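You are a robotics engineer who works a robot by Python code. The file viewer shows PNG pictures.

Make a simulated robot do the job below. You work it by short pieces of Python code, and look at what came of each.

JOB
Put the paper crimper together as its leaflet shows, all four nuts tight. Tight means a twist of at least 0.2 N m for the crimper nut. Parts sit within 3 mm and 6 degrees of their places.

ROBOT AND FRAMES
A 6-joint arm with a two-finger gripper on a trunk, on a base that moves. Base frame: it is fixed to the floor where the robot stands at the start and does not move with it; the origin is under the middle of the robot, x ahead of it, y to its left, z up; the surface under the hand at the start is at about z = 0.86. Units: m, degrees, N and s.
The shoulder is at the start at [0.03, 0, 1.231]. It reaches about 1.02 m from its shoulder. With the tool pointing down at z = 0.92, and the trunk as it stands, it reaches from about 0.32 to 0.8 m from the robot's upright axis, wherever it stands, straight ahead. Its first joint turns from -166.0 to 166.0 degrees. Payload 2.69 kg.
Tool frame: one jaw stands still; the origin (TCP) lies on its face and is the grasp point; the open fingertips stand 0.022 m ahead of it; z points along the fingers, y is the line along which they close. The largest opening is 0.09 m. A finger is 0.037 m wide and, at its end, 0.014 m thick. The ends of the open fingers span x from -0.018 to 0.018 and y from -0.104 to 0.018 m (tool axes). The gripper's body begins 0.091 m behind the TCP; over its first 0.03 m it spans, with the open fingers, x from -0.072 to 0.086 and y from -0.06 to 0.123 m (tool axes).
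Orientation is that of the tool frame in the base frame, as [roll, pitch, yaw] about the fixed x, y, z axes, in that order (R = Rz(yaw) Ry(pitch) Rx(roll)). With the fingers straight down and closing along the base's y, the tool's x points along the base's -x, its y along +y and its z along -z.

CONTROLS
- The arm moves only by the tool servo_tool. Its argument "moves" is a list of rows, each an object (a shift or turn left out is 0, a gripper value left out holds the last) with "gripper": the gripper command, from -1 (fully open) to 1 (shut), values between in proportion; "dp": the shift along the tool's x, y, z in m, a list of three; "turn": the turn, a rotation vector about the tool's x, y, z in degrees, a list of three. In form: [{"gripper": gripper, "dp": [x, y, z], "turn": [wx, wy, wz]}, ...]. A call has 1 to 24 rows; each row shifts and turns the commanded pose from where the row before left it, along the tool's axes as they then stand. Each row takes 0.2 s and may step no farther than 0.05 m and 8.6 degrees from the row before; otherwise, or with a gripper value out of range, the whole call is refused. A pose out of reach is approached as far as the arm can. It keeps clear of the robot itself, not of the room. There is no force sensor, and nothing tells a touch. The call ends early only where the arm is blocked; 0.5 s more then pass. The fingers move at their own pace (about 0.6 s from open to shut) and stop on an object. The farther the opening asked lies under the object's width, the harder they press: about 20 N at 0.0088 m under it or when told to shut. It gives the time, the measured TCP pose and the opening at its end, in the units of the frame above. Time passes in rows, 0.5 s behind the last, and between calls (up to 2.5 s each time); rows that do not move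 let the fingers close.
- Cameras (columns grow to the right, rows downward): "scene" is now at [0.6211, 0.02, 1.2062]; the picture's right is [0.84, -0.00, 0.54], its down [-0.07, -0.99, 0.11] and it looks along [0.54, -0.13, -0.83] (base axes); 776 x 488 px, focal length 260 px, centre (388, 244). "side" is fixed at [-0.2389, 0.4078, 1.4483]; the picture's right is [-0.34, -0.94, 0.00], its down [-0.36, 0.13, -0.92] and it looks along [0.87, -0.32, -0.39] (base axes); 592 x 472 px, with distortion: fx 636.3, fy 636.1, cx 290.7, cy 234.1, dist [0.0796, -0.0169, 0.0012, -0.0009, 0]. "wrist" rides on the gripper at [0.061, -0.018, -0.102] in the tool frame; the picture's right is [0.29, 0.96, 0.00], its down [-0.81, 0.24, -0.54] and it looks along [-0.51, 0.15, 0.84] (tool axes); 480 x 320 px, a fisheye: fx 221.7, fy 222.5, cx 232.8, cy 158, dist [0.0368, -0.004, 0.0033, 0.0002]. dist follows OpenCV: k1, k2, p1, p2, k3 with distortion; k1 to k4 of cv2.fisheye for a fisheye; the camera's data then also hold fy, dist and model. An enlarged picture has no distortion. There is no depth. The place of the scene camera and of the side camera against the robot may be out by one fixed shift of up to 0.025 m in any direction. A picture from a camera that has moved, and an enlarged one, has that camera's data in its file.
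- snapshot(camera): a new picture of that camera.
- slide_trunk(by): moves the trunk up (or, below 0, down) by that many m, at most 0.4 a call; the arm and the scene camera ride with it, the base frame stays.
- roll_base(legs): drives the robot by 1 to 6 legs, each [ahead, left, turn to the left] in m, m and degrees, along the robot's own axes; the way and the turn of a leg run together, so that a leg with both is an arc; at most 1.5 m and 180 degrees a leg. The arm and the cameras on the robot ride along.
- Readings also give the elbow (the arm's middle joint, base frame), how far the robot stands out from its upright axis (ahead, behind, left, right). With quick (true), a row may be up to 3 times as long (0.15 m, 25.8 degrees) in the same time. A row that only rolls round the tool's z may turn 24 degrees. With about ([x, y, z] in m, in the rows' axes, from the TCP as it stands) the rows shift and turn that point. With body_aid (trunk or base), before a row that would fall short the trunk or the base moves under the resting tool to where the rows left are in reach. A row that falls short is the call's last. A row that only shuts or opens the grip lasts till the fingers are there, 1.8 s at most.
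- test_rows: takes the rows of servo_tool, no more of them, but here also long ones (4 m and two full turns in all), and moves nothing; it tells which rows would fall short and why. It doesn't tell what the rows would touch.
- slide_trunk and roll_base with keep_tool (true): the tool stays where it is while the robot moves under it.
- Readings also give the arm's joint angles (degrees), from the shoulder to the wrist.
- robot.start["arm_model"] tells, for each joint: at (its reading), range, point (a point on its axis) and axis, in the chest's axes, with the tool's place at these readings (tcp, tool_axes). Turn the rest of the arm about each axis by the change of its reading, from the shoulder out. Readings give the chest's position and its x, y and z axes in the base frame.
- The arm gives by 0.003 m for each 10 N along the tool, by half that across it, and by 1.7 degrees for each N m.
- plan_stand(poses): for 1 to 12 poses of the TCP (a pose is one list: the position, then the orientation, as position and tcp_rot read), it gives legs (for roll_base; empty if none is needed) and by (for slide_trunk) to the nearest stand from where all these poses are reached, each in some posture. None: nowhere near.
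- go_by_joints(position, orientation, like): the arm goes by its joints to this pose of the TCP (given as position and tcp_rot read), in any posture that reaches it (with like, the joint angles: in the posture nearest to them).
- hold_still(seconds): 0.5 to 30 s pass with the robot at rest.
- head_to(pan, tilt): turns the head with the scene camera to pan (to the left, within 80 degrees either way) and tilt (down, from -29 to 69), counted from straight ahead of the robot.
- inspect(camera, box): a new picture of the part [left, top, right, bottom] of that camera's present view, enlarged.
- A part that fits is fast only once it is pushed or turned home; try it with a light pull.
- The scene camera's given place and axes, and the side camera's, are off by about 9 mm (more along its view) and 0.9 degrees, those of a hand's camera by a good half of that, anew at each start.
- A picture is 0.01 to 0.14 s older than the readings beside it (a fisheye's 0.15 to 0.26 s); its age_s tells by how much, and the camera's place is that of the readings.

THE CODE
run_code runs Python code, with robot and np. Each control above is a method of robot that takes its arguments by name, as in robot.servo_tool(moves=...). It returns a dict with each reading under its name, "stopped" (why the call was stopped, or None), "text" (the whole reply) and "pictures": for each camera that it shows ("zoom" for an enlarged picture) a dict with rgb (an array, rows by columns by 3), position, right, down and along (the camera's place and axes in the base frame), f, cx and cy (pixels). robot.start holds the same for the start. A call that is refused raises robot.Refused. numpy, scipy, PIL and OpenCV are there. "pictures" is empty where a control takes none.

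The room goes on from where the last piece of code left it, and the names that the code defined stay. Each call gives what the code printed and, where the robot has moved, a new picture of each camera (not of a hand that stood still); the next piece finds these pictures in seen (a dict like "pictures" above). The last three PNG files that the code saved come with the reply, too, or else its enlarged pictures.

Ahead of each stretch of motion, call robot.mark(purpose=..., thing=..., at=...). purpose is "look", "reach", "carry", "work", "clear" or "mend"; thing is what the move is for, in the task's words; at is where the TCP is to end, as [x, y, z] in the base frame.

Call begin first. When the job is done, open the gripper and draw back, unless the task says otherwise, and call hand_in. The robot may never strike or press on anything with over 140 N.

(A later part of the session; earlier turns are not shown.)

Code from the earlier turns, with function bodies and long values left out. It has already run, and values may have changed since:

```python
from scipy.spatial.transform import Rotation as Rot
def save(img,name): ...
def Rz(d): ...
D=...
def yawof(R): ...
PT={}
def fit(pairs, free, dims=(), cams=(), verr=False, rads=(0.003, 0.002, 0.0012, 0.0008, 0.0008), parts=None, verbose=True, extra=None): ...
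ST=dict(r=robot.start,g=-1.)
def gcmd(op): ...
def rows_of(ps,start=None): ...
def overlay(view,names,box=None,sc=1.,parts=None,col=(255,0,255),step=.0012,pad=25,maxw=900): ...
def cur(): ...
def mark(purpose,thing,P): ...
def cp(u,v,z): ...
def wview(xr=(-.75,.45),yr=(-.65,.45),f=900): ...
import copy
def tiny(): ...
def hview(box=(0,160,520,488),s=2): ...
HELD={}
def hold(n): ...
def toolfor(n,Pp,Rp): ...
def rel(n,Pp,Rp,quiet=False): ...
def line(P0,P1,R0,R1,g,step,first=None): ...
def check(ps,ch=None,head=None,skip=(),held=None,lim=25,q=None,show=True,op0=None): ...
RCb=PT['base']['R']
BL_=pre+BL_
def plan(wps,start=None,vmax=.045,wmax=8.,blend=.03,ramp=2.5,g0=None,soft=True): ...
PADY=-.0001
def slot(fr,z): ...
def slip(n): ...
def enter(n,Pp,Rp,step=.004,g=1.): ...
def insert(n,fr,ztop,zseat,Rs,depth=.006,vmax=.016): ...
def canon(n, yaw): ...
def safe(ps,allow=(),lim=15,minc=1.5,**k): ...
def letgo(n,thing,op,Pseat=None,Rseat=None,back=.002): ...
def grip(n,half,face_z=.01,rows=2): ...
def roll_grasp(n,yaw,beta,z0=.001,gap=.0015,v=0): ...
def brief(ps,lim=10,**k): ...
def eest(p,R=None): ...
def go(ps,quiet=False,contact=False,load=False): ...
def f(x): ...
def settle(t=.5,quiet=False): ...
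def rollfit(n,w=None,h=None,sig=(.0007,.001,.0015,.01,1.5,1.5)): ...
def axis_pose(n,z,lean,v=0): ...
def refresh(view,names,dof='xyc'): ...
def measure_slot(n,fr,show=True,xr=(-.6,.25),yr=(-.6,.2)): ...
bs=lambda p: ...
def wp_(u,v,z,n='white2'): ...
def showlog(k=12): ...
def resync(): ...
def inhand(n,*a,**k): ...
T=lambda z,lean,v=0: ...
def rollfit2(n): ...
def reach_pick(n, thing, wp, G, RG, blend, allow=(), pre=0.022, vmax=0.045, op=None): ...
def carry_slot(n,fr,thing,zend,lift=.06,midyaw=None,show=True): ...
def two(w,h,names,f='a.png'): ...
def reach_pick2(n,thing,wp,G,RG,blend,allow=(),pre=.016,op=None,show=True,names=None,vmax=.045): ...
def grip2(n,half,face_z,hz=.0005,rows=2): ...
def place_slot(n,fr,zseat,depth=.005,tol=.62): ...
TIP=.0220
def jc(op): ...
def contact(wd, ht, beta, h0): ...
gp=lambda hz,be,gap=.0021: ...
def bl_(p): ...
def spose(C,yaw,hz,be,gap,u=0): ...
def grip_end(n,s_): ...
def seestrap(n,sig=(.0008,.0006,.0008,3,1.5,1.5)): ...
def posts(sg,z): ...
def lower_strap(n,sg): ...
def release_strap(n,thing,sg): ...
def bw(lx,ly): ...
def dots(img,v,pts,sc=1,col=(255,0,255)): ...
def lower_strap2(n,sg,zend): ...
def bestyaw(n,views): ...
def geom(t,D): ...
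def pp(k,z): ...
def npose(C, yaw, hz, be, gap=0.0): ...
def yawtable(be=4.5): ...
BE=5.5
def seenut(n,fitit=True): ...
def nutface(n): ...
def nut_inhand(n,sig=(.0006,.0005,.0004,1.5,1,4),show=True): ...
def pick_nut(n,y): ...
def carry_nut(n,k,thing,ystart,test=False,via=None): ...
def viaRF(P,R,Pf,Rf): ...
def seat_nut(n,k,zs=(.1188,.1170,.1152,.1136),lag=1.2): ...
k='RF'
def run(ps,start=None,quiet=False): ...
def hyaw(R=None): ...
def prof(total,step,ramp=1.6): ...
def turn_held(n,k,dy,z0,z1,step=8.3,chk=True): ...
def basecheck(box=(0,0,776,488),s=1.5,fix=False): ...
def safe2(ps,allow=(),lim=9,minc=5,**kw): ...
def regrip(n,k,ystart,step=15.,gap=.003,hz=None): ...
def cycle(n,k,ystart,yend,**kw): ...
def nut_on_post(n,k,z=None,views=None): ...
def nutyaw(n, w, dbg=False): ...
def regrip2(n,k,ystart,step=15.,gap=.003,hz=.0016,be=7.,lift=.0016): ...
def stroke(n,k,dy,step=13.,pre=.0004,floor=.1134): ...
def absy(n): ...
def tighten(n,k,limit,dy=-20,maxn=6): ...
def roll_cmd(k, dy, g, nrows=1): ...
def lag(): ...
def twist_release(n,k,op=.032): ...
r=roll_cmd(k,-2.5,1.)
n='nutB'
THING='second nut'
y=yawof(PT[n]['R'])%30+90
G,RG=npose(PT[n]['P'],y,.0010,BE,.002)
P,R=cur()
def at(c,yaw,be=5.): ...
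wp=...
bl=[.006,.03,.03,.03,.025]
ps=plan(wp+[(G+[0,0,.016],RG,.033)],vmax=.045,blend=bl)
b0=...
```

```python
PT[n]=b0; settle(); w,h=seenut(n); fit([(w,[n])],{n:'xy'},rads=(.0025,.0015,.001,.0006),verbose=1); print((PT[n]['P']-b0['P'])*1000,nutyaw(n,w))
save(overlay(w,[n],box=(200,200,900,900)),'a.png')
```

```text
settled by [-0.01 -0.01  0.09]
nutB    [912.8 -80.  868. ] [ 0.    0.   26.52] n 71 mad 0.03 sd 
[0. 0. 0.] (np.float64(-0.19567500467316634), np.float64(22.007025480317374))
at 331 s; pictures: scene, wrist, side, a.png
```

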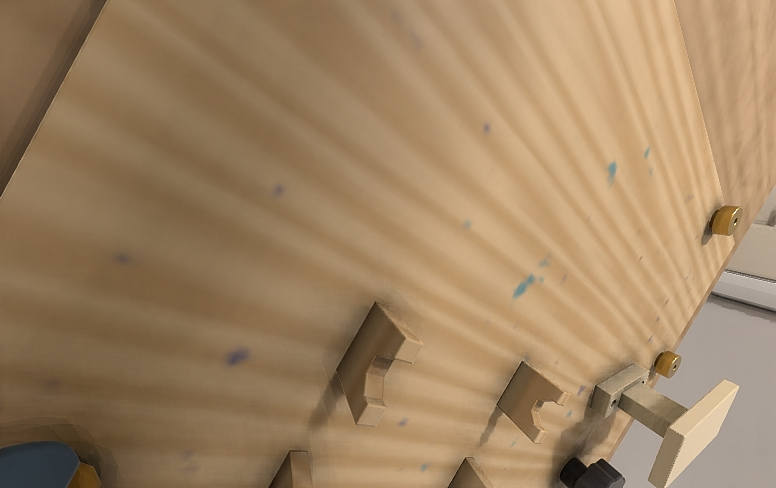

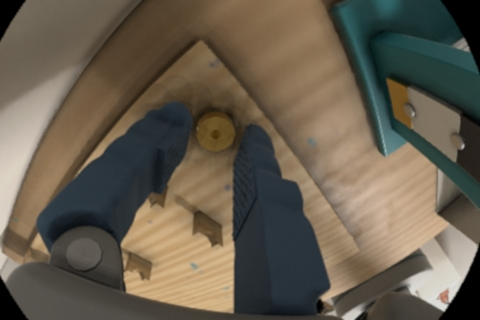

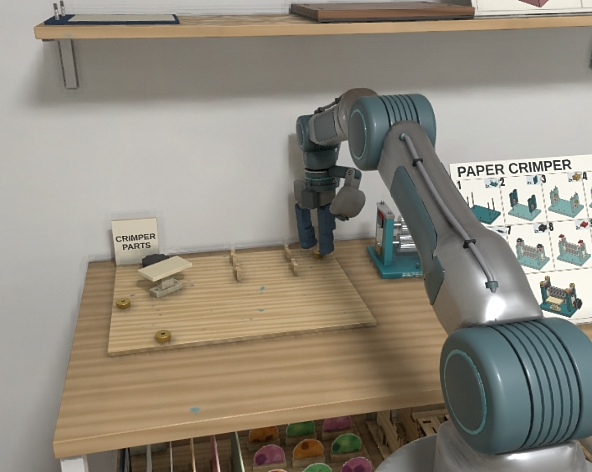

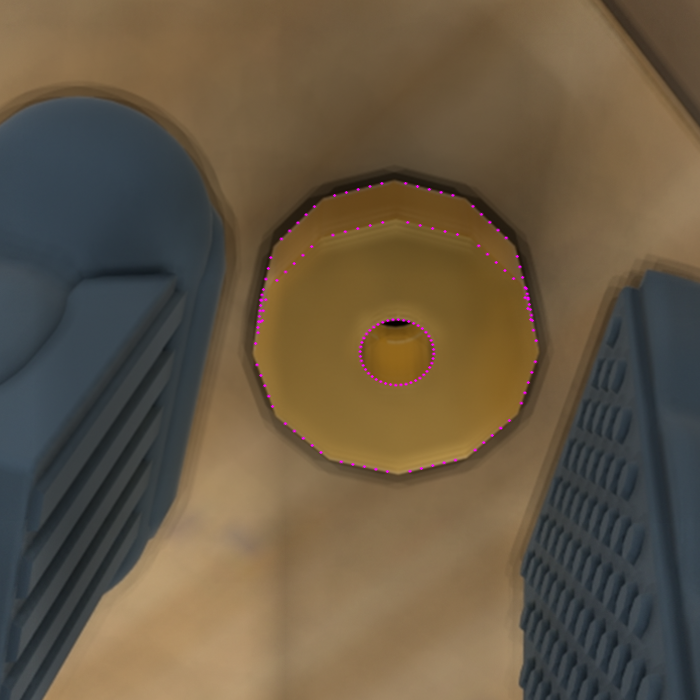

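```python
r=pick_nut(n,y)
def viaRB(P,R,Pf,Rf):
    return [(P+[0,0,.05],R),(Pf+RCb@[-.012,.215,.008],Rz(-10)@Rf),(Pf+RCb@[-.015,.12,.008],Rz(-5)@Rf),(Pf+RCb@[-.002,.02,.006],Rf)],[.03,.03,.03,.01]
if r['opening']>.023:
    ok=carry_nut(n,'RB',THING,136,via=viaRB); print(ok)
w=wview((-.6,.25),(-.6,.3),1100); h=hview((0,244,388,488),2); two(w,h,[n,'strap1','base'])
```

```text
t 331.9 pos [ 0.9014 -0.0855  0.8907] err uvz [ 0.1  0.4 -0.2] deg [-0.04  0.26 -0.06] open 0.0317 q [6, 60, 0, 49, -3, 75, -121] chest z 1.0515
tip 0.78 face [ 0.21 -1.32 11.67]
t 332.8 pos [ 0.9017 -0.0854  0.8904] err uvz [-0.5 -0.4 -0.2] deg [ 0.05  0.01 -0.01] open 0.0232 q [6, 60, 0, 49, -3, 75, -121] chest z 1.0515
nutB    [911.4 -80.3 868.2] [-0.09 -0.51 26.83] n 51 mad 0.16 sd [ 0.26  0.22  0.35 15.04 17.52 27.6 ]
moved in hand mm [-0.39  0.57 -0.18] deg [ 0.51  0.12 -0.3 ]
held [ -0.16 -13.13  21.  ]
rows 12
rows 24 ik err 0.0000 q end [  28.   62.   27.   -6.   93. -164.] max dq [2. 2. 4. 0. 2. 3.] {'base/held': (6.2, 21), 'board/held': (8.9, 0), 'base:fix': (9.6, 20), 'board:fix': (9.7, 0), 'board:mov': (10.0, 0), 'strap1/held': (11, 23), 'strap1:fix': (12, 23), 'base:mov': (13, 23), 'strap1:mov': (13, 23)}
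t 336.2 pos [ 0.8272 -0.3668  1.0198] err uvz [-1.1  0.8 -1.4] deg [-0.09  0.12 -0.12] open 0.0232 q [28, 59, 0, 32, -6, 91, -164] chest z 1.0516
nutB    [ 834.3 -359.   997.5] [ 0.1   0.14 47.4 ] n 48 mad 0.11 sd [ 0.27  0.19  0.35 16.02 16.3  27.58]
moved in hand mm [ 0.02  0.2  -0.04] deg [-0.    0.06 -1.14]
held [ -0.14 -12.93  20.96]
nutB off target (u,v,z) mm [-1.21  0.54  2.18] deg [-0.08  0.16  1.02]
True
at 336 s; pictures: scene, wrist, side, a.png
```

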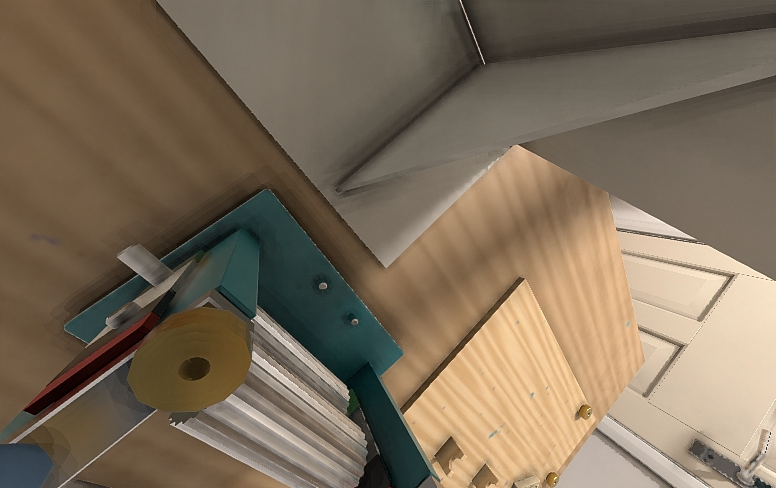

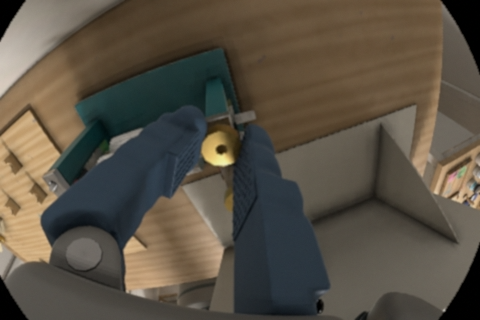

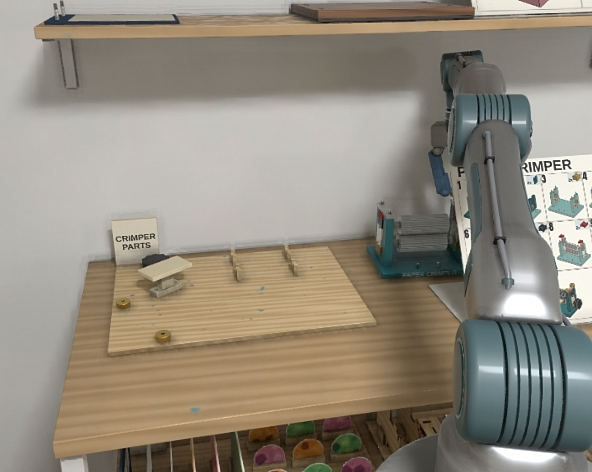

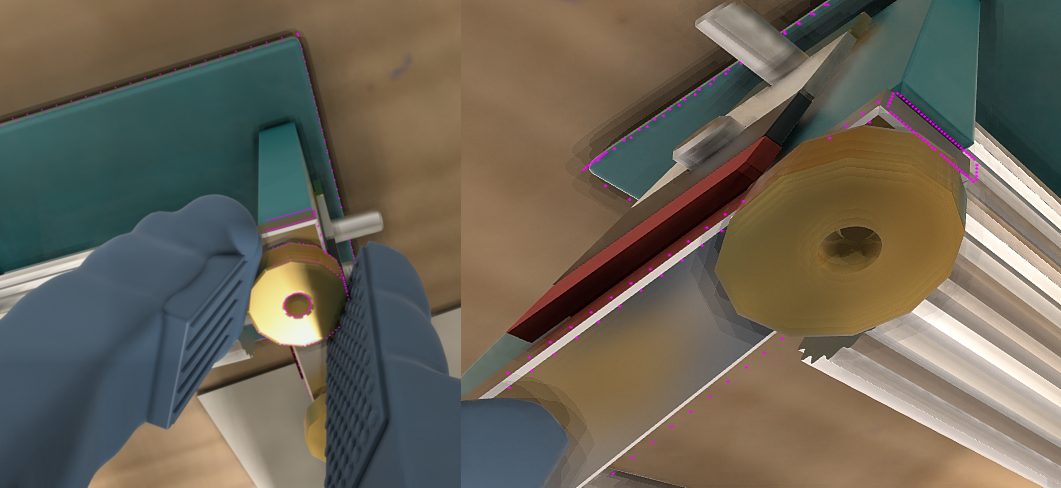

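```python
def set_nut(n,k):
    Rn=Rz(yawof(PT[n]['R'])); d,a=rel(n,pp(k,.1220),Rn,quiet=True)
    for i in range(2):
        if np.hypot(*d[:2])<.75: break
        go([(*toolfor(n,pp(k,.1222),Rn),1.)],quiet=True); d,a=rel(n,pp(k,.1222),Rn)
    P,R=cur(); Pf,Rf=toolfor(n,pp(k,.1165),Rn); r=go(line(P,Pf,R,Rf,1.,.0025),quiet=True,contact=True,load=True); d,a=rel(n,pp(k,.1177),Rn)
    return abs(d[2])<.9
k='RB'; ok=set_nut(n,k); print(ok)
if ok:
    a,q=nutyaw(n,seenut(n)[0]); print(a,q); PT[n]['R']=Rz(a)@PT[n]['R']; hold(n)
    r=stroke(n,k,-43-hyaw(),step=11.,pre=.0012)
    save(overlay(ST['w'],[n],box=(400,400,850,850),sc=1.4),'a.png')
```

```text
nutB off target (u,v,z) mm [-0.04 -0.99 -0.68] deg [0.42 0.04 0.02]
nutB off target (u,v,z) mm [-0.22  0.12  0.44] deg [-0.27 -0.09 -0.  ]
nutB off target (u,v,z) mm [ 0.07 -0.71  0.15] deg [-0.19 -0.14 -0.04]
True
7.266180318458623 10.879023394940313
UNSAFE {'leaflet:arm': (-13, 12)}
at 338 s; pictures: scene, wrist, side, a.png
```

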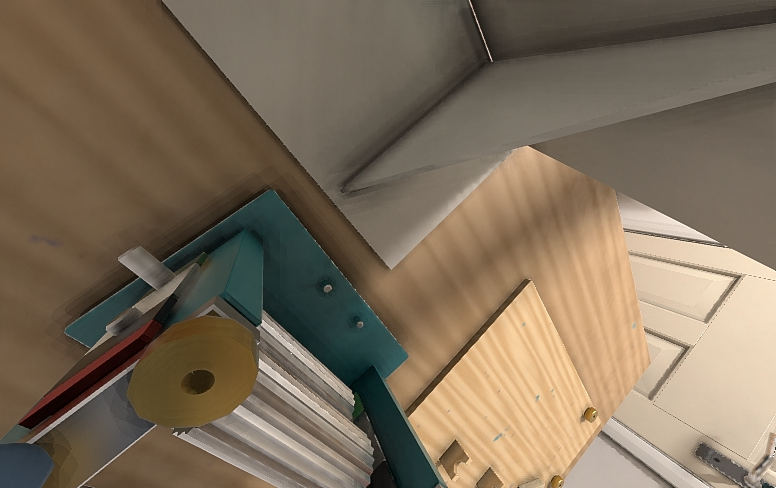

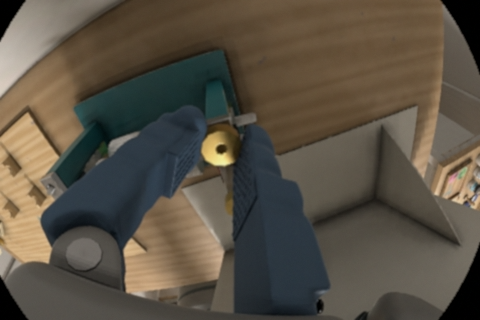

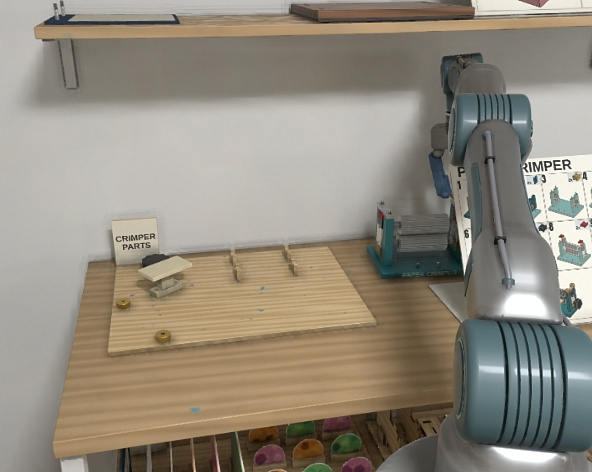

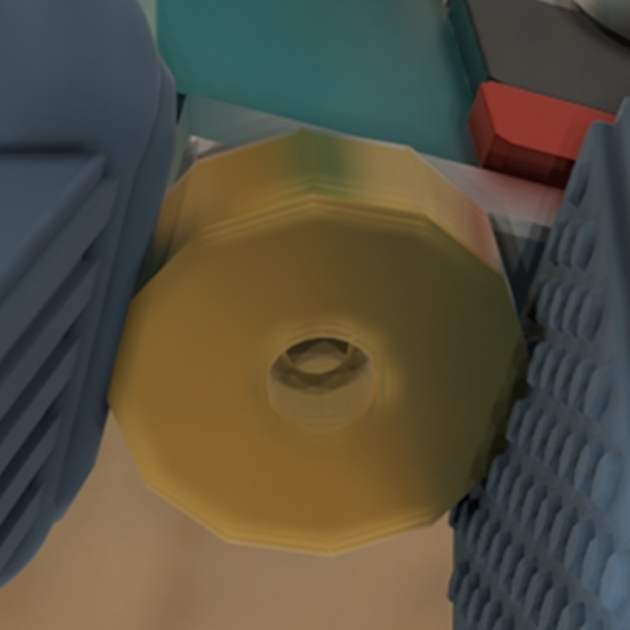

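```python
z0=bs(PT[n]['P'])[2]/1000; y0=yawof(PT[n]['R']); dy=-43-hyaw()
ps=[(*toolfor(n,pp(k,z0-.0012),Rz(y0+dy*t)),1.) for t in prof(dy,11,ramp=2.)]
check(ps,held=n,lim=30); print(ST['Q'].round(0)); print(ST['r']['text'])
t_=robot.test_rows(moves=rows_of(ps,cur())) if 0 else None
```

```text
rows 18 ik err 0.6411 q end [ 28. 118.   2.   6. 115.  33.] max dq [ 3. 39.  4.  9.  3. 50.] {'leaflet:arm': (-11, 12), 'strap1/held': (3.5, 17), 'strap1:fix': (4.2, 7), 'strap1:mov': (4.8, 17), 'base/held': (6.1, 17), 'base:mov': (8.5, 0), 'base:fix': (10, 0), 'nutA:fix': (12, 3), 'frB:fix': (13, 0), 'red2:fix': (13, 0), 'red2:mov': (13, 16), 'frB/held': (13, 17), 'frB:mov': (14, 17), 'red2/held': (14, 17), 'nutA:mov': (20, 17), 'black2:mov': (23, 17), 'black2:fix': (24, 13), 'wall:pod': (24, 17), 'black2/held': (24, 17), 'rollB:fix': (27, 8)}
[[  28.   61.   29.   -6.   92. -158.]
 [  28.   63.   26.   -5.   94. -148.]
 [  28.   64.   24.   -5.   97. -138.]
 [  28.   65.   21.   -4.   99. -128.]
 [  28.   67.   18.   -3.  101. -117.]
 [  28.   68.   15.   -2.  103. -107.]
 [  29.   70.   12.   -1.  105.  -96.]
 [  29.   70.   12.    1.  105.  -86.]
 [  29.   72.    7.    2.  107.  -75.]
 [  29.   73.    4.    3.  108.  -64.]
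 [  30.   75.    2.    4.  109.  -54.]
 [  30.   76.    2.    5.  110.  -43.]
 [  30.   79.    2.    6.  112.  -32.]
 [  26.  118.    2.   12.  115.   18.]
 [  27.  118.    2.    3.  115.    7.]
 [  27.  118.    2.    9.  115.   29.]
 [  26.  118.    2.    4.  115.   34.]
 [  28.  118.    2.    6.  115.   33.]]
t: 338.2
position: [0.8276, -0.3671, 1.0155]
tcp_rot: [173.6, 0.0, -44.1]
opening: 0.0232
joint angles: [27.7, 58.7, 0.0, 33.4, -6.1, 89.4, -163.4]
elbow: [0.5091, -0.1706, 1.2298]
joints allow a turn about the tool's z of: [330.0, 0.0]
trunk travel left (down, up): [-0.12, 0.42]
robot x, y, heading: [0.1534, -0.0024, 0.2]
stands out: [0.764, 0.27, 0.27, 0.459]
chest position: [0.1578, -0.0023, 1.0517]
chest axes: [[1.0, -0.0001, -0.0037], [0.0002, 1.0, 0.002], [0.0037, -0.002, 1.0]]
head pan, tilt: [-25.1, 22.1]
at 338 s; pictures: none, as the robot has not moved
```

```python
t_=robot.test_rows(moves=rows_of(ps,cur())); print(t_['text'][:900])
for be in(0,1.5,2.5,3.5):
    pz=[(*npose(pp(k,.117),yw,-.002,be,.003),gcmd(.033)) for yw in range(136,-44,-10)]; print(be,end=' '); check(pz,lim=16,skip=(n,)); print('   j3 min',ST['Q'][:,2].min().round())
```

```text
every row is in reach
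0 rows 18 ik err 0.0000 q end [28. 59. 33. -0. 88.  6.] max dq [ 0.  1.  2.  0.  1. 10.] {'strap1:fix': (1.8, 1), 'nutA:fix': (8.2, 4), 'strap1:mov': (8.8, 2), 'frB:fix': (11, 9), 'red2:fix': (11, 12), 'base:fix': (13, 0), 'base:mov': (14, 0), 'red2:mov': (15, 17)}
   j3 min 33.0
1.5 rows 18 ik err 0.0000 q end [28. 59. 34.  1. 87.  6.] max dq [ 0.  1.  1.  0.  0. 10.] {'strap1:fix': (1.9, 1), 'strap1:mov': (8.0, 10), 'nutA:fix': (8.1, 4), 'frB:fix': (11, 1), 'red2:fix': (11, 12), 'base:fix': (13, 0), 'base:mov': (14, 17), 'red2:mov': (14, 17)}
   j3 min 34.0
2.5 rows 18 ik err 0.0000 q end [28. 59. 34.  2. 87.  5.] max dq [ 0.  0.  1.  0.  0. 10.] {'strap1:fix': (2.0, 1), 'strap1:mov': (7.4, 2), 'nutA:fix': (8.1, 4), 'frB:fix': (11, 1), 'red2:fix': (11, 12), 'base:fix': (13, 0), 'base:mov': (14, 17), 'red2:mov': (14, 17), 'frB:mov': (15, 10)}
   j3 min 34.0
3.5 rows 18 ik err 0.0000 q end [29. 59. 34.  3. 87.  5.] max dq [ 0.  0.  0.  1.  1. 10.] {'strap1:fix': (2.1, 11), 'strap1:mov': (6.8, 2), 'nutA:fix': (8.1, 4), 'frB:fix': (11, 2), 'red2:fix': (11, 12), 'base:mov': (13, 0), 'base:fix': (13, 0), 'red2:mov': (13, 17), 'frB:mov': (15, 17)}
   j3 min 34.0
at 338 s; pictures: scene, wrist, side
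```

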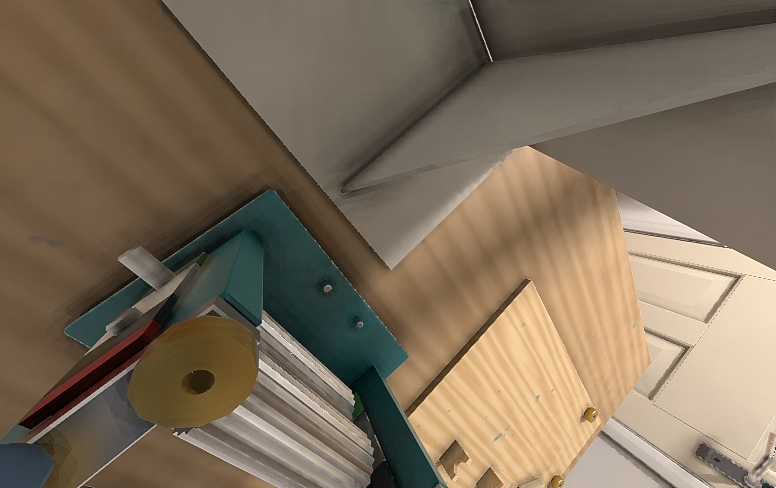

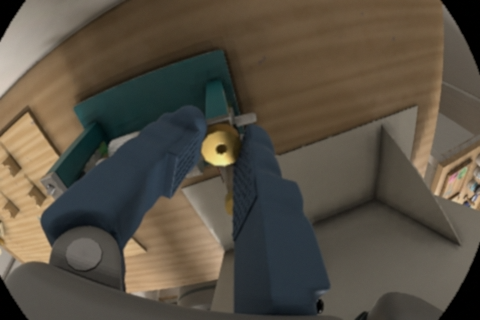

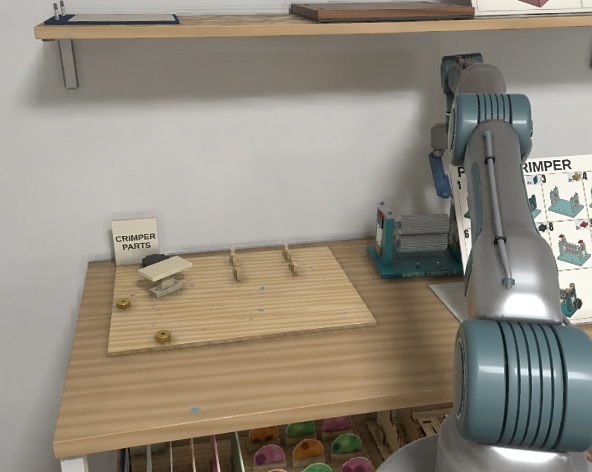

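```python
def cyc(n,k,ystart,yend,be=5.5,sret=17.,sturn=14.):
    z=bs(PT[n]['P'])[2]/1000; hz=float(np.clip(.1158-z,-.0005,.0016))
    r=regrip2(n,k,ystart,step=sret,hz=hz,be=be,lift=.0014)
    if r is None or r['stopped'] or r['opening']<.021: return None
    r=stroke(n,k,yend-hyaw(),step=sturn)
    if r is None or r['stopped']: return None
    return r
a,q=nut_on_post(n,k,.1178); hold(n); print('rel',(absy(n)-hyaw()+15)%30-15,q,bs(PT[n]['P']))
r=stroke(n,k,-38,step=8.,pre=.0012)
if r: r=cyc(n,k,123,-43,be=4.)
save(overlay(ST['w'],[n],box=(400,400,850,850),sc=1.4),'a.png')
```

```text
rel 8.102917853945911 10.273144694076546 [ 28.98 -80.4  117.3 ]
t 340.0 hand yaw 98.2 nut [ 28.74 -80.3  116.97] sank 0.33 open 0.0232 slip 0.9 (q 15; all would be 8.0) roll lag 0.12 tip z 118.11
t 342.5 yaw 137.1 open 0.0237 err [-0.3  0.2 -1.4] [-0.3  0.3 -1.1] tip z 115.35 nut z 117.15 turned -2.1 rel -2.1
t 345.8 hand yaw -43.2 nut [ 29.01 -79.84 116.88] sank 0.27 open 0.0231 slip -4.6 (q 19; all would be 0.1) roll lag -0.39 tip z 114.53
at 346 s; pictures: scene, wrist, side, a.png
```

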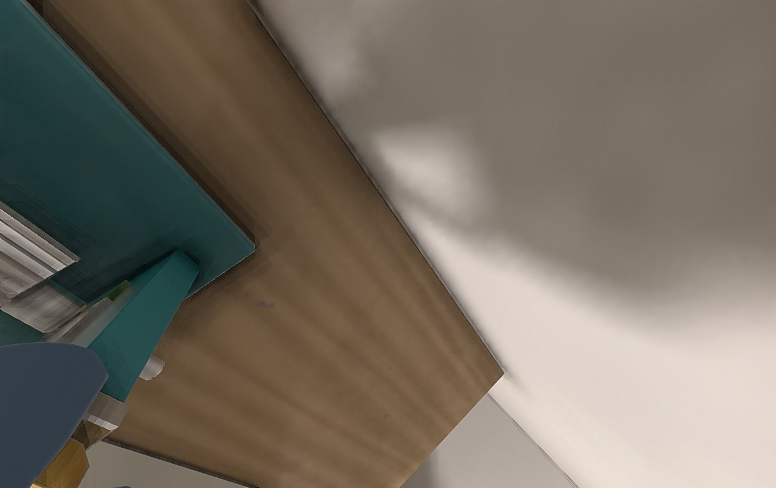

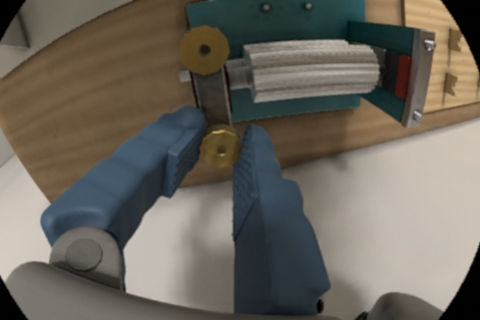

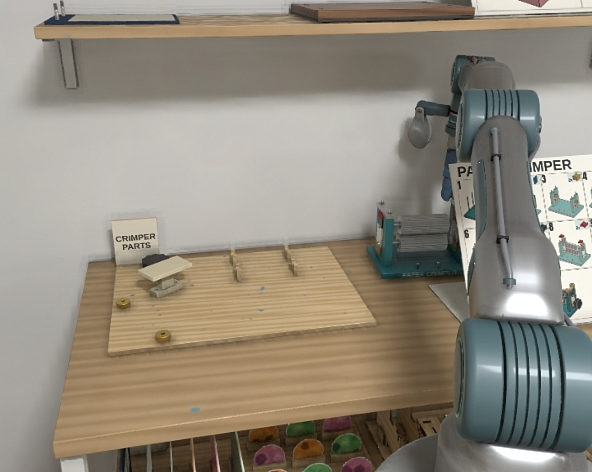

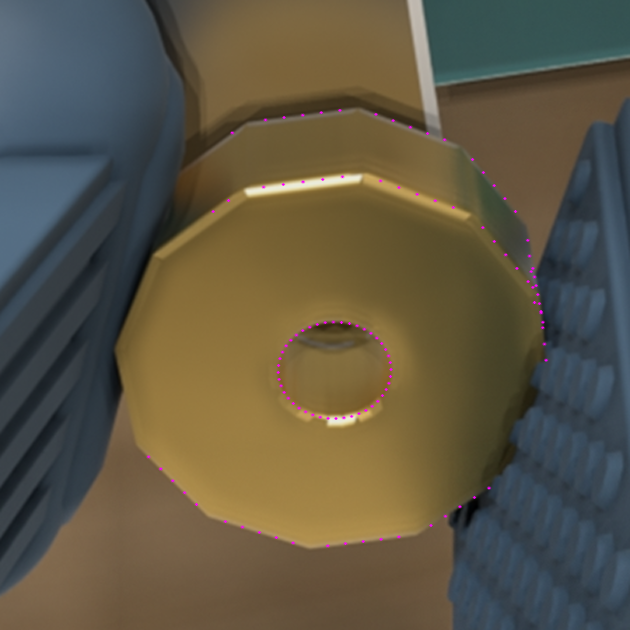

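```python
BIAS={}
def regrip2(n,k,ystart,step=15.,gap=.003,hz=.0016,be=7.,lift=.0016):
    P,R=cur(); y0=hyaw(); z=bs(PT[n]['P'])[2]/1000; C=pp(k,z); yn=yawof(PT[n]['R']); bz=BIAS.get(k,np.zeros(3))
    y1=yn+30*round((ystart-yn)/30); g=gcmd(.033); keep=HELD.pop(n,None); PT[n]['P']=C.copy(); PT[n]['R']=Rz(yn)
    ps=[(P,R,g),(*npose(C,y0,hz+lift*.7,be,gap*.8),g)]
    ts=prof(y1-y0,step,ramp=2.); ps+=[(*npose(C+bz*t,y0+(y1-y0)*t,hz+lift,be,gap),g) for t in ts[:-1]]+[(*npose(C+bz,y1,hz+lift*.5,be,gap*.6),g)]
    if not safe2(ps[1:],allow=(n,'strap1','strap2'),lim=6,minc=4,show=False):
        if keep: HELD[n]=keep
        return None
    Pg,Rg=npose(C,y1,hz,be,.0002); mark('work',THING,Pg); ST['quick']=step>8.5
    try: r=go(ps,quiet=True)
    finally: ST['quick']=False
    if r['stopped']: return r
    e1=cur()[0]-ps[-1][0]+bz; Pc=Pg+bz-e1*.3
    r=go([(Pc,Rg,g),(Pc,Rg,1.),(Pc,Rg,1.)],quiet=True,contact=True,load=True)
    P,R=cur(); BIAS[k]=np.clip(bz-(P-Pg)*[0,0,.6],-.0015,.0015); a,q=nut_on_post(n,k,z); hold(n); ST['rel']=(yawof(PT[n]['R'])-hyaw()+15)%30-15
    print('t',r['t'],'yaw %.1f'%hyaw(),'open',r['opening'],'err',(RCb.T@e1*1000).round(1),(RCb.T@(P-Pg)*1000).round(1),'tip z',bs(P+R@[0,PADY,TIP])[2],'nut z',bs(PT[n]['P'])[2],'turned %.1f rel %.1f'%(a,ST['rel'])); return r
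BIAS['RB']=np.array([0,0,.0006]); TURN={'nutB':218.}
def rundown(n,k,ytop,ybot,be,N,stop=1440):
    for i in range(N):
        if TURN[n]+150>stop: break
        z0=bs(PT[n]['P'])[2]; z=z0/1000; hz=float(np.clip(.1158-z,-.0005,.0016))
        r=regrip2(n,k,ytop-14,step=17.,hz=hz,be=be,lift=.0014)
        if r is None or r['stopped'] or r['opening']<.021: print('STOP grip'); return False
        dy=max(ybot-hyaw(),TURN[n]-stop); dy=-(30*np.floor((-dy-1)/30)+((ybot-ytop)%30 or 0)*0) if 0 else dy
        r=stroke(n,k,dy,step=14.)
        if r is None or r['stopped'] or r['opening']<.021: print('STOP stroke'); return False
        TURN[n]-=dy; exp=117.5-TURN[n]/360; print('   total %.0f deg; expected z %.2f'%(TURN[n],exp))
        if abs(bs(PT[n]['P'])[2]-exp)>.8: print('STOP z'); return False
    return True
print(rundown(n,k,139,-43,4.,6))
save(overlay(ST['w'],[n],box=(400,400,850,850),sc=1.4),'a.png')
```

```text
t 349.9 yaw 129.9 open 0.024 err [-0.4  0.5  0.5] [-0.1  0.3  0.1] tip z 116.51 nut z 116.54 turned 0.5 rel 0.7
t 353.1 hand yaw -43.0 nut [ 29.   -79.87 116.27] sank 0.27 open 0.0233 slip -6.3 (q 18; all would be -7.1) roll lag -0.14 tip z 115.58
   total 391 deg; expected z 116.41
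t 357.4 yaw 131.4 open 0.0239 err [-0.2 -0.3 -0.5] [-0.3  0.5  0.6] tip z 116.42 nut z 116.08 turned 1.6 rel 1.5
t 360.6 hand yaw -43.2 nut [ 29.01 -79.86 115.79] sank 0.29 open 0.0232 slip -7.5 (q 19; all would be -5.6) roll lag -0.35 tip z 115.45
   total 565 deg; expected z 115.93
t 364.6 yaw 130.6 open 0.0235 err [ 0.4 -0.8 -0.6] [-0.3  0.4 -0.2] tip z 115.63 nut z 115.51 turned 0.9 rel 1.1
t 367.8 hand yaw -43.1 nut [ 28.99 -79.9  115.29] sank 0.22 open 0.0231 slip -7.3 (q 19; all would be -6.4) roll lag -0.28 tip z 114.7
   total 739 deg; expected z 115.45
t 371.9 yaw 130.9 open 0.0236 err [-0.5  0.4 -0.1] [-0.1  0.3  0.2] tip z 116.02 nut z 115.06 turned 1.1 rel 1.0
t 375.2 hand yaw -43.0 nut [ 29.   -79.87 114.81] sank 0.25 open 0.0232 slip -6.9 (q 18; all would be -6.1) roll lag -0.13 tip z 115.08
   total 913 deg; expected z 114.96
t 379.4 yaw 131.2 open 0.0235 err [ 0.2 -0.2 -0.3] [-0.2  0.4  0.1] tip z 115.87 nut z 114.56 turned 0.9 rel 0.7
t 382.6 hand yaw -43.0 nut [ 28.98 -79.86 114.25] sank 0.31 open 0.0231 slip -6.5 (q 18; all would be -5.8) roll lag -0.16 tip z 114.91
   total 1087 deg; expected z 114.48
t 386.8 yaw 131.3 open 0.0237 err [ 0.2 -0.3 -0.9] [ 0.3  0.  -0.7] tip z 115.14 nut z 114.11 turned 0.8 rel 0.6
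t 390.1 hand yaw -43.4 nut [ 28.99 -79.87 113.76] sank 0.35 open 0.0233 slip -6.3 (q 19; all would be -5.7) roll lag -0.50 tip z 114.23
   total 1261 deg; expected z 114.00
True
at 390 s; pictures: scene, wrist, side, a.png
```

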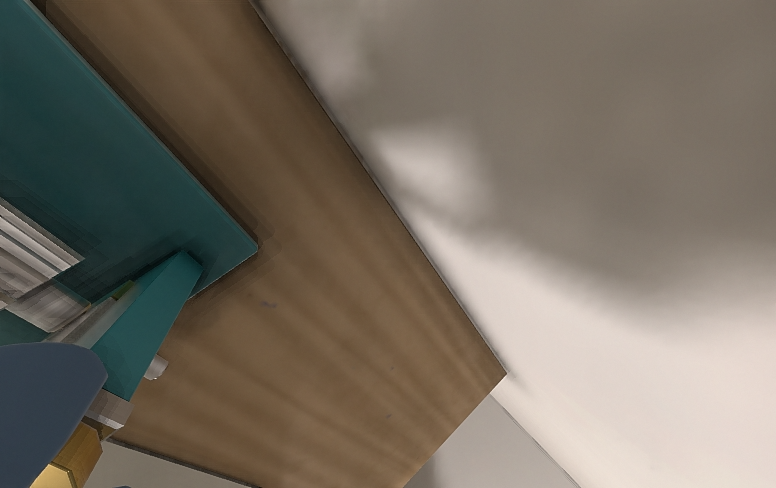

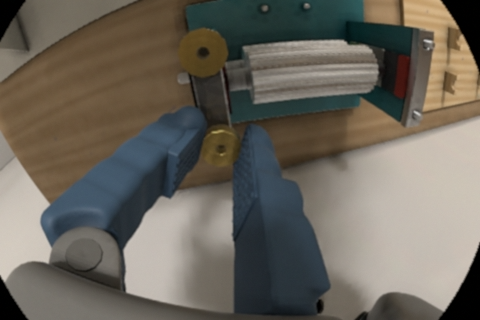

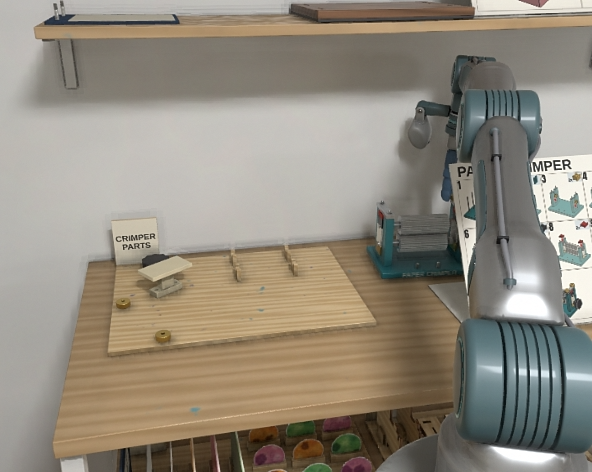

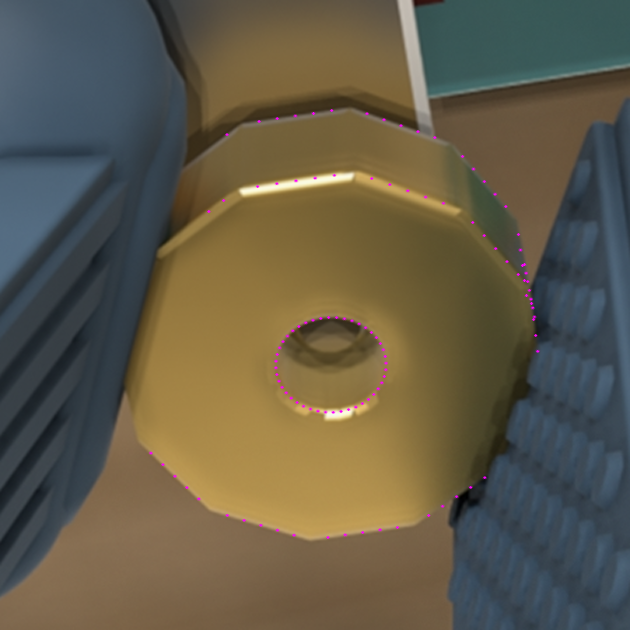

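```python
def tighten(n,k,limit,dy=-15,maxn=4):
    for i in range(maxn):
        if hyaw()+dy<limit: return False
        a0=absy(n); r=stroke(n,k,dy,step=8.)
        if r is None or r['stopped']: return False
        t=(a0-absy(n)+5)%30-5; print('   nut turned %.1f of %d'%(t,-dy))
        if t<4: return True
    return False
r=regrip2(n,k,125,step=17.,hz=.0018,be=5.,lift=.0014)
if r and r['opening']>.021:
    r=stroke(n,k,-8-hyaw(),step=11.,pre=.0002)
    if r: print(tighten(n,k,-45,maxn=2))
save(overlay(ST['w'],[n],box=(400,400,850,850),sc=1.4),'a.png')
```

```text
t 394.2 yaw 131.0 open 0.0235 err [-0.  -0.2  0.5] [ 0.8 -0.3  0.8] tip z 116.34 nut z 113.61 turned 1.0 rel 1.0
t 397.5 hand yaw -7.8 nut [ 28.88 -79.86 113.35] sank 0.26 open 0.023 slip -6.2 (q 18; all would be -11.0) roll lag 0.06 tip z 115.67
t 398.5 hand yaw -22.3 nut [ 28.9  -79.83 113.33] sank 0.02 open 0.023 slip -0.0 (q 19; all would be -15.0) roll lag 0.30 tip z 115.6
   nut turned 14.6 of 15
t 399.5 hand yaw -37.2 nut [ 28.98 -79.86 113.49] sank -0.16 open 0.0235 slip 0.1 (q 17; all would be -15.0) roll lag 0.01 tip z 115.53
   nut turned 14.7 of 15
False
at 399 s; pictures: scene, wrist, side, a.png
```

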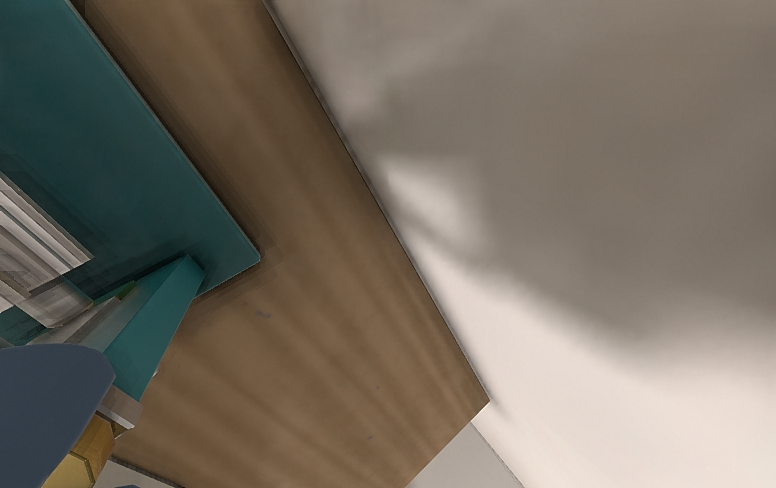

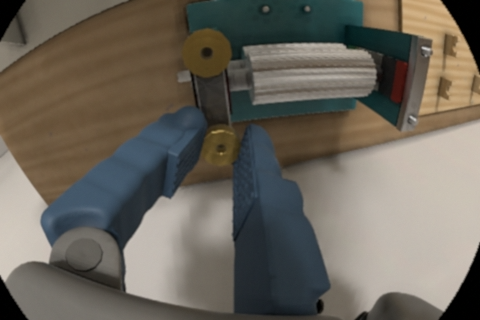

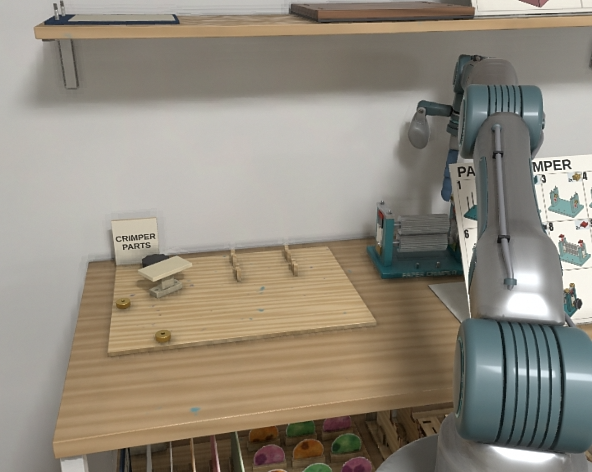

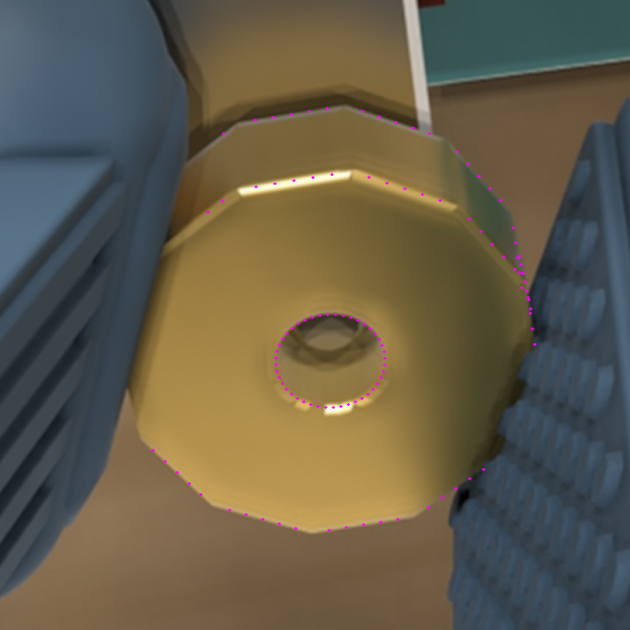

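```python
r=regrip2(n,k,48,step=17.,hz=.0018,be=5.5,lift=.0012)
if r and r['opening']>.021:
    a0=absy(n); r=stroke(n,k,-45,step=8.,pre=.0002); print('turned mod 30',(a0-absy(n))%30)
    if r: print(tighten(n,k,-45,maxn=3))
save(overlay(ST['w'],[n],box=(400,400,850,850),sc=1.4),'a.png')
```

```text
t 402.3 yaw 47.4 open 0.024 err [-0.3 -0.8 -1.7] [ 0.  -0.6 -1.2] tip z 114.11 nut z 113.09 turned -0.0 rel 0.2
t 404.2 hand yaw 2.7 nut [ 29.11 -80.04 113.52] sank -0.43 open 0.0249 slip 14.5 (q 20; all would be -15.0) roll lag 0.16 tip z 113.82
turned mod 30 0.16008695210613055
t 405.2 hand yaw -12.6 nut [ 28.97 -80.05 113.14] sank 0.38 open 0.0237 slip -14.2 (q 19; all would be -15.0) roll lag -0.43 tip z 112.81
   nut turned -0.5 of 15
True
at 405 s; pictures: scene, wrist, side, a.png
```

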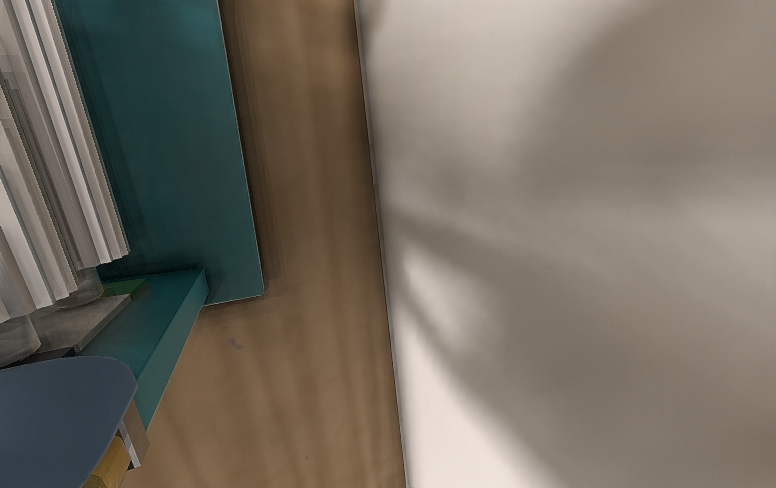

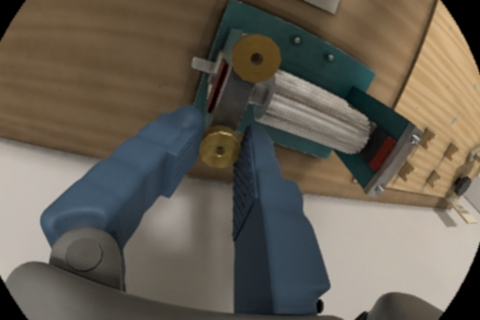

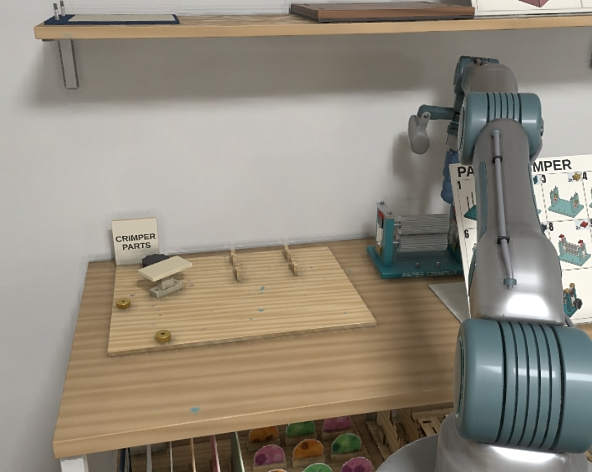

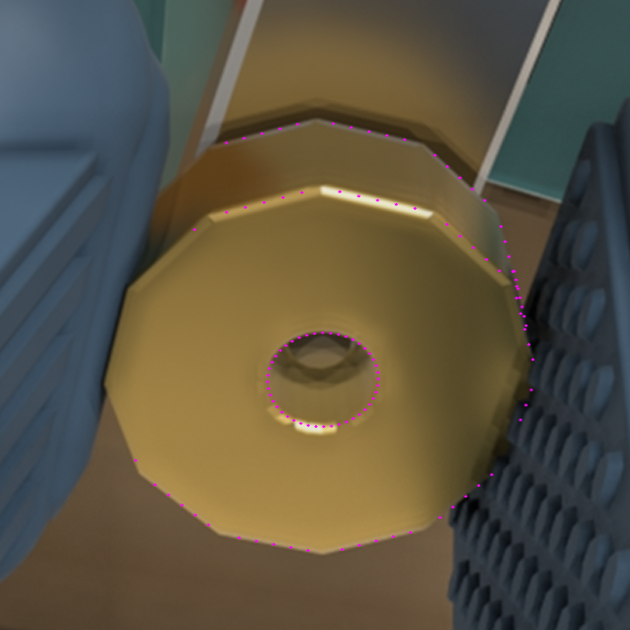

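```python
def roll_cmd(k,dy,g,nrows=1,dz=0.):
    Pc,Rc_=ST['cmd']; P,R=cur(); ax=pp(k,0)+(Pc-P); ps=[]
    for t in (np.arange(nrows)+1)/nrows: Q=Rz(dy*t); ps.append((ax+Q@(Pc-ax)+[0,0,dz*t],Q@Rc_,g))
    r=run(ps); BL_[-1].update(contact=True,load=True); return r
a0=absy(n); r=roll_cmd(k,-8,1.,nrows=2,dz=.0015); P,R=cur(); print('lag',lag(),r['opening'],'tip',bs(P+R@[0,PADY,TIP]))
nut_on_post(n,k,.1133); print('nut yaw',a0,absy(n))
twist_release(n,k); nut_on_post(n,k,.1133); print('nut yaw',absy(n),bs(PT[n]['P'])); h=basecheck(); tiny()
```

```text
lag 0.38772357357104453 0.023 tip [ 29.25 -67.02 112.6 ]
nut yaw 18.033957385472775 19.266993295722912
lag 0.39 -> -0.11: twist about 0.29 N m; j7 -10.3 -> -9.8; moved [-0.6   1.07 -0.73] open 0.0324
nut yaw 20.104672318457894 [ 28.78 -79.26 111.4 ]
base moved [0.57 0.59 0.  ] -0.21
at 407 s; pictures: scene, wrist, side, a.png
```

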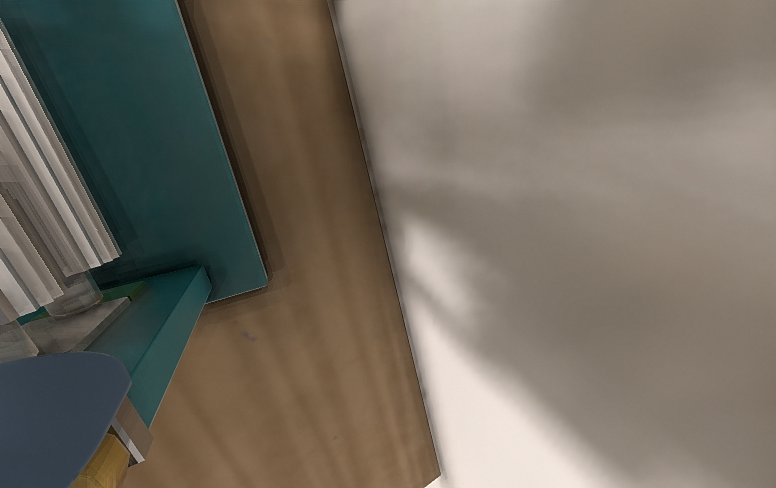

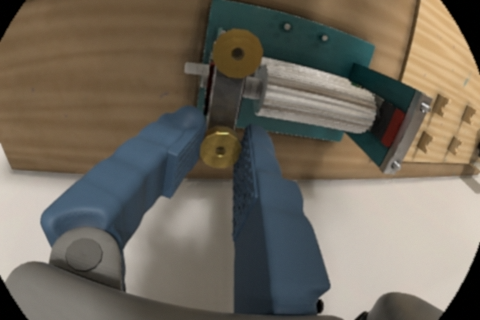

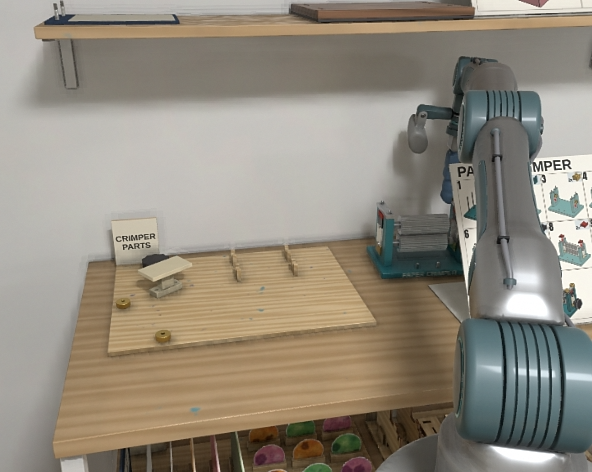

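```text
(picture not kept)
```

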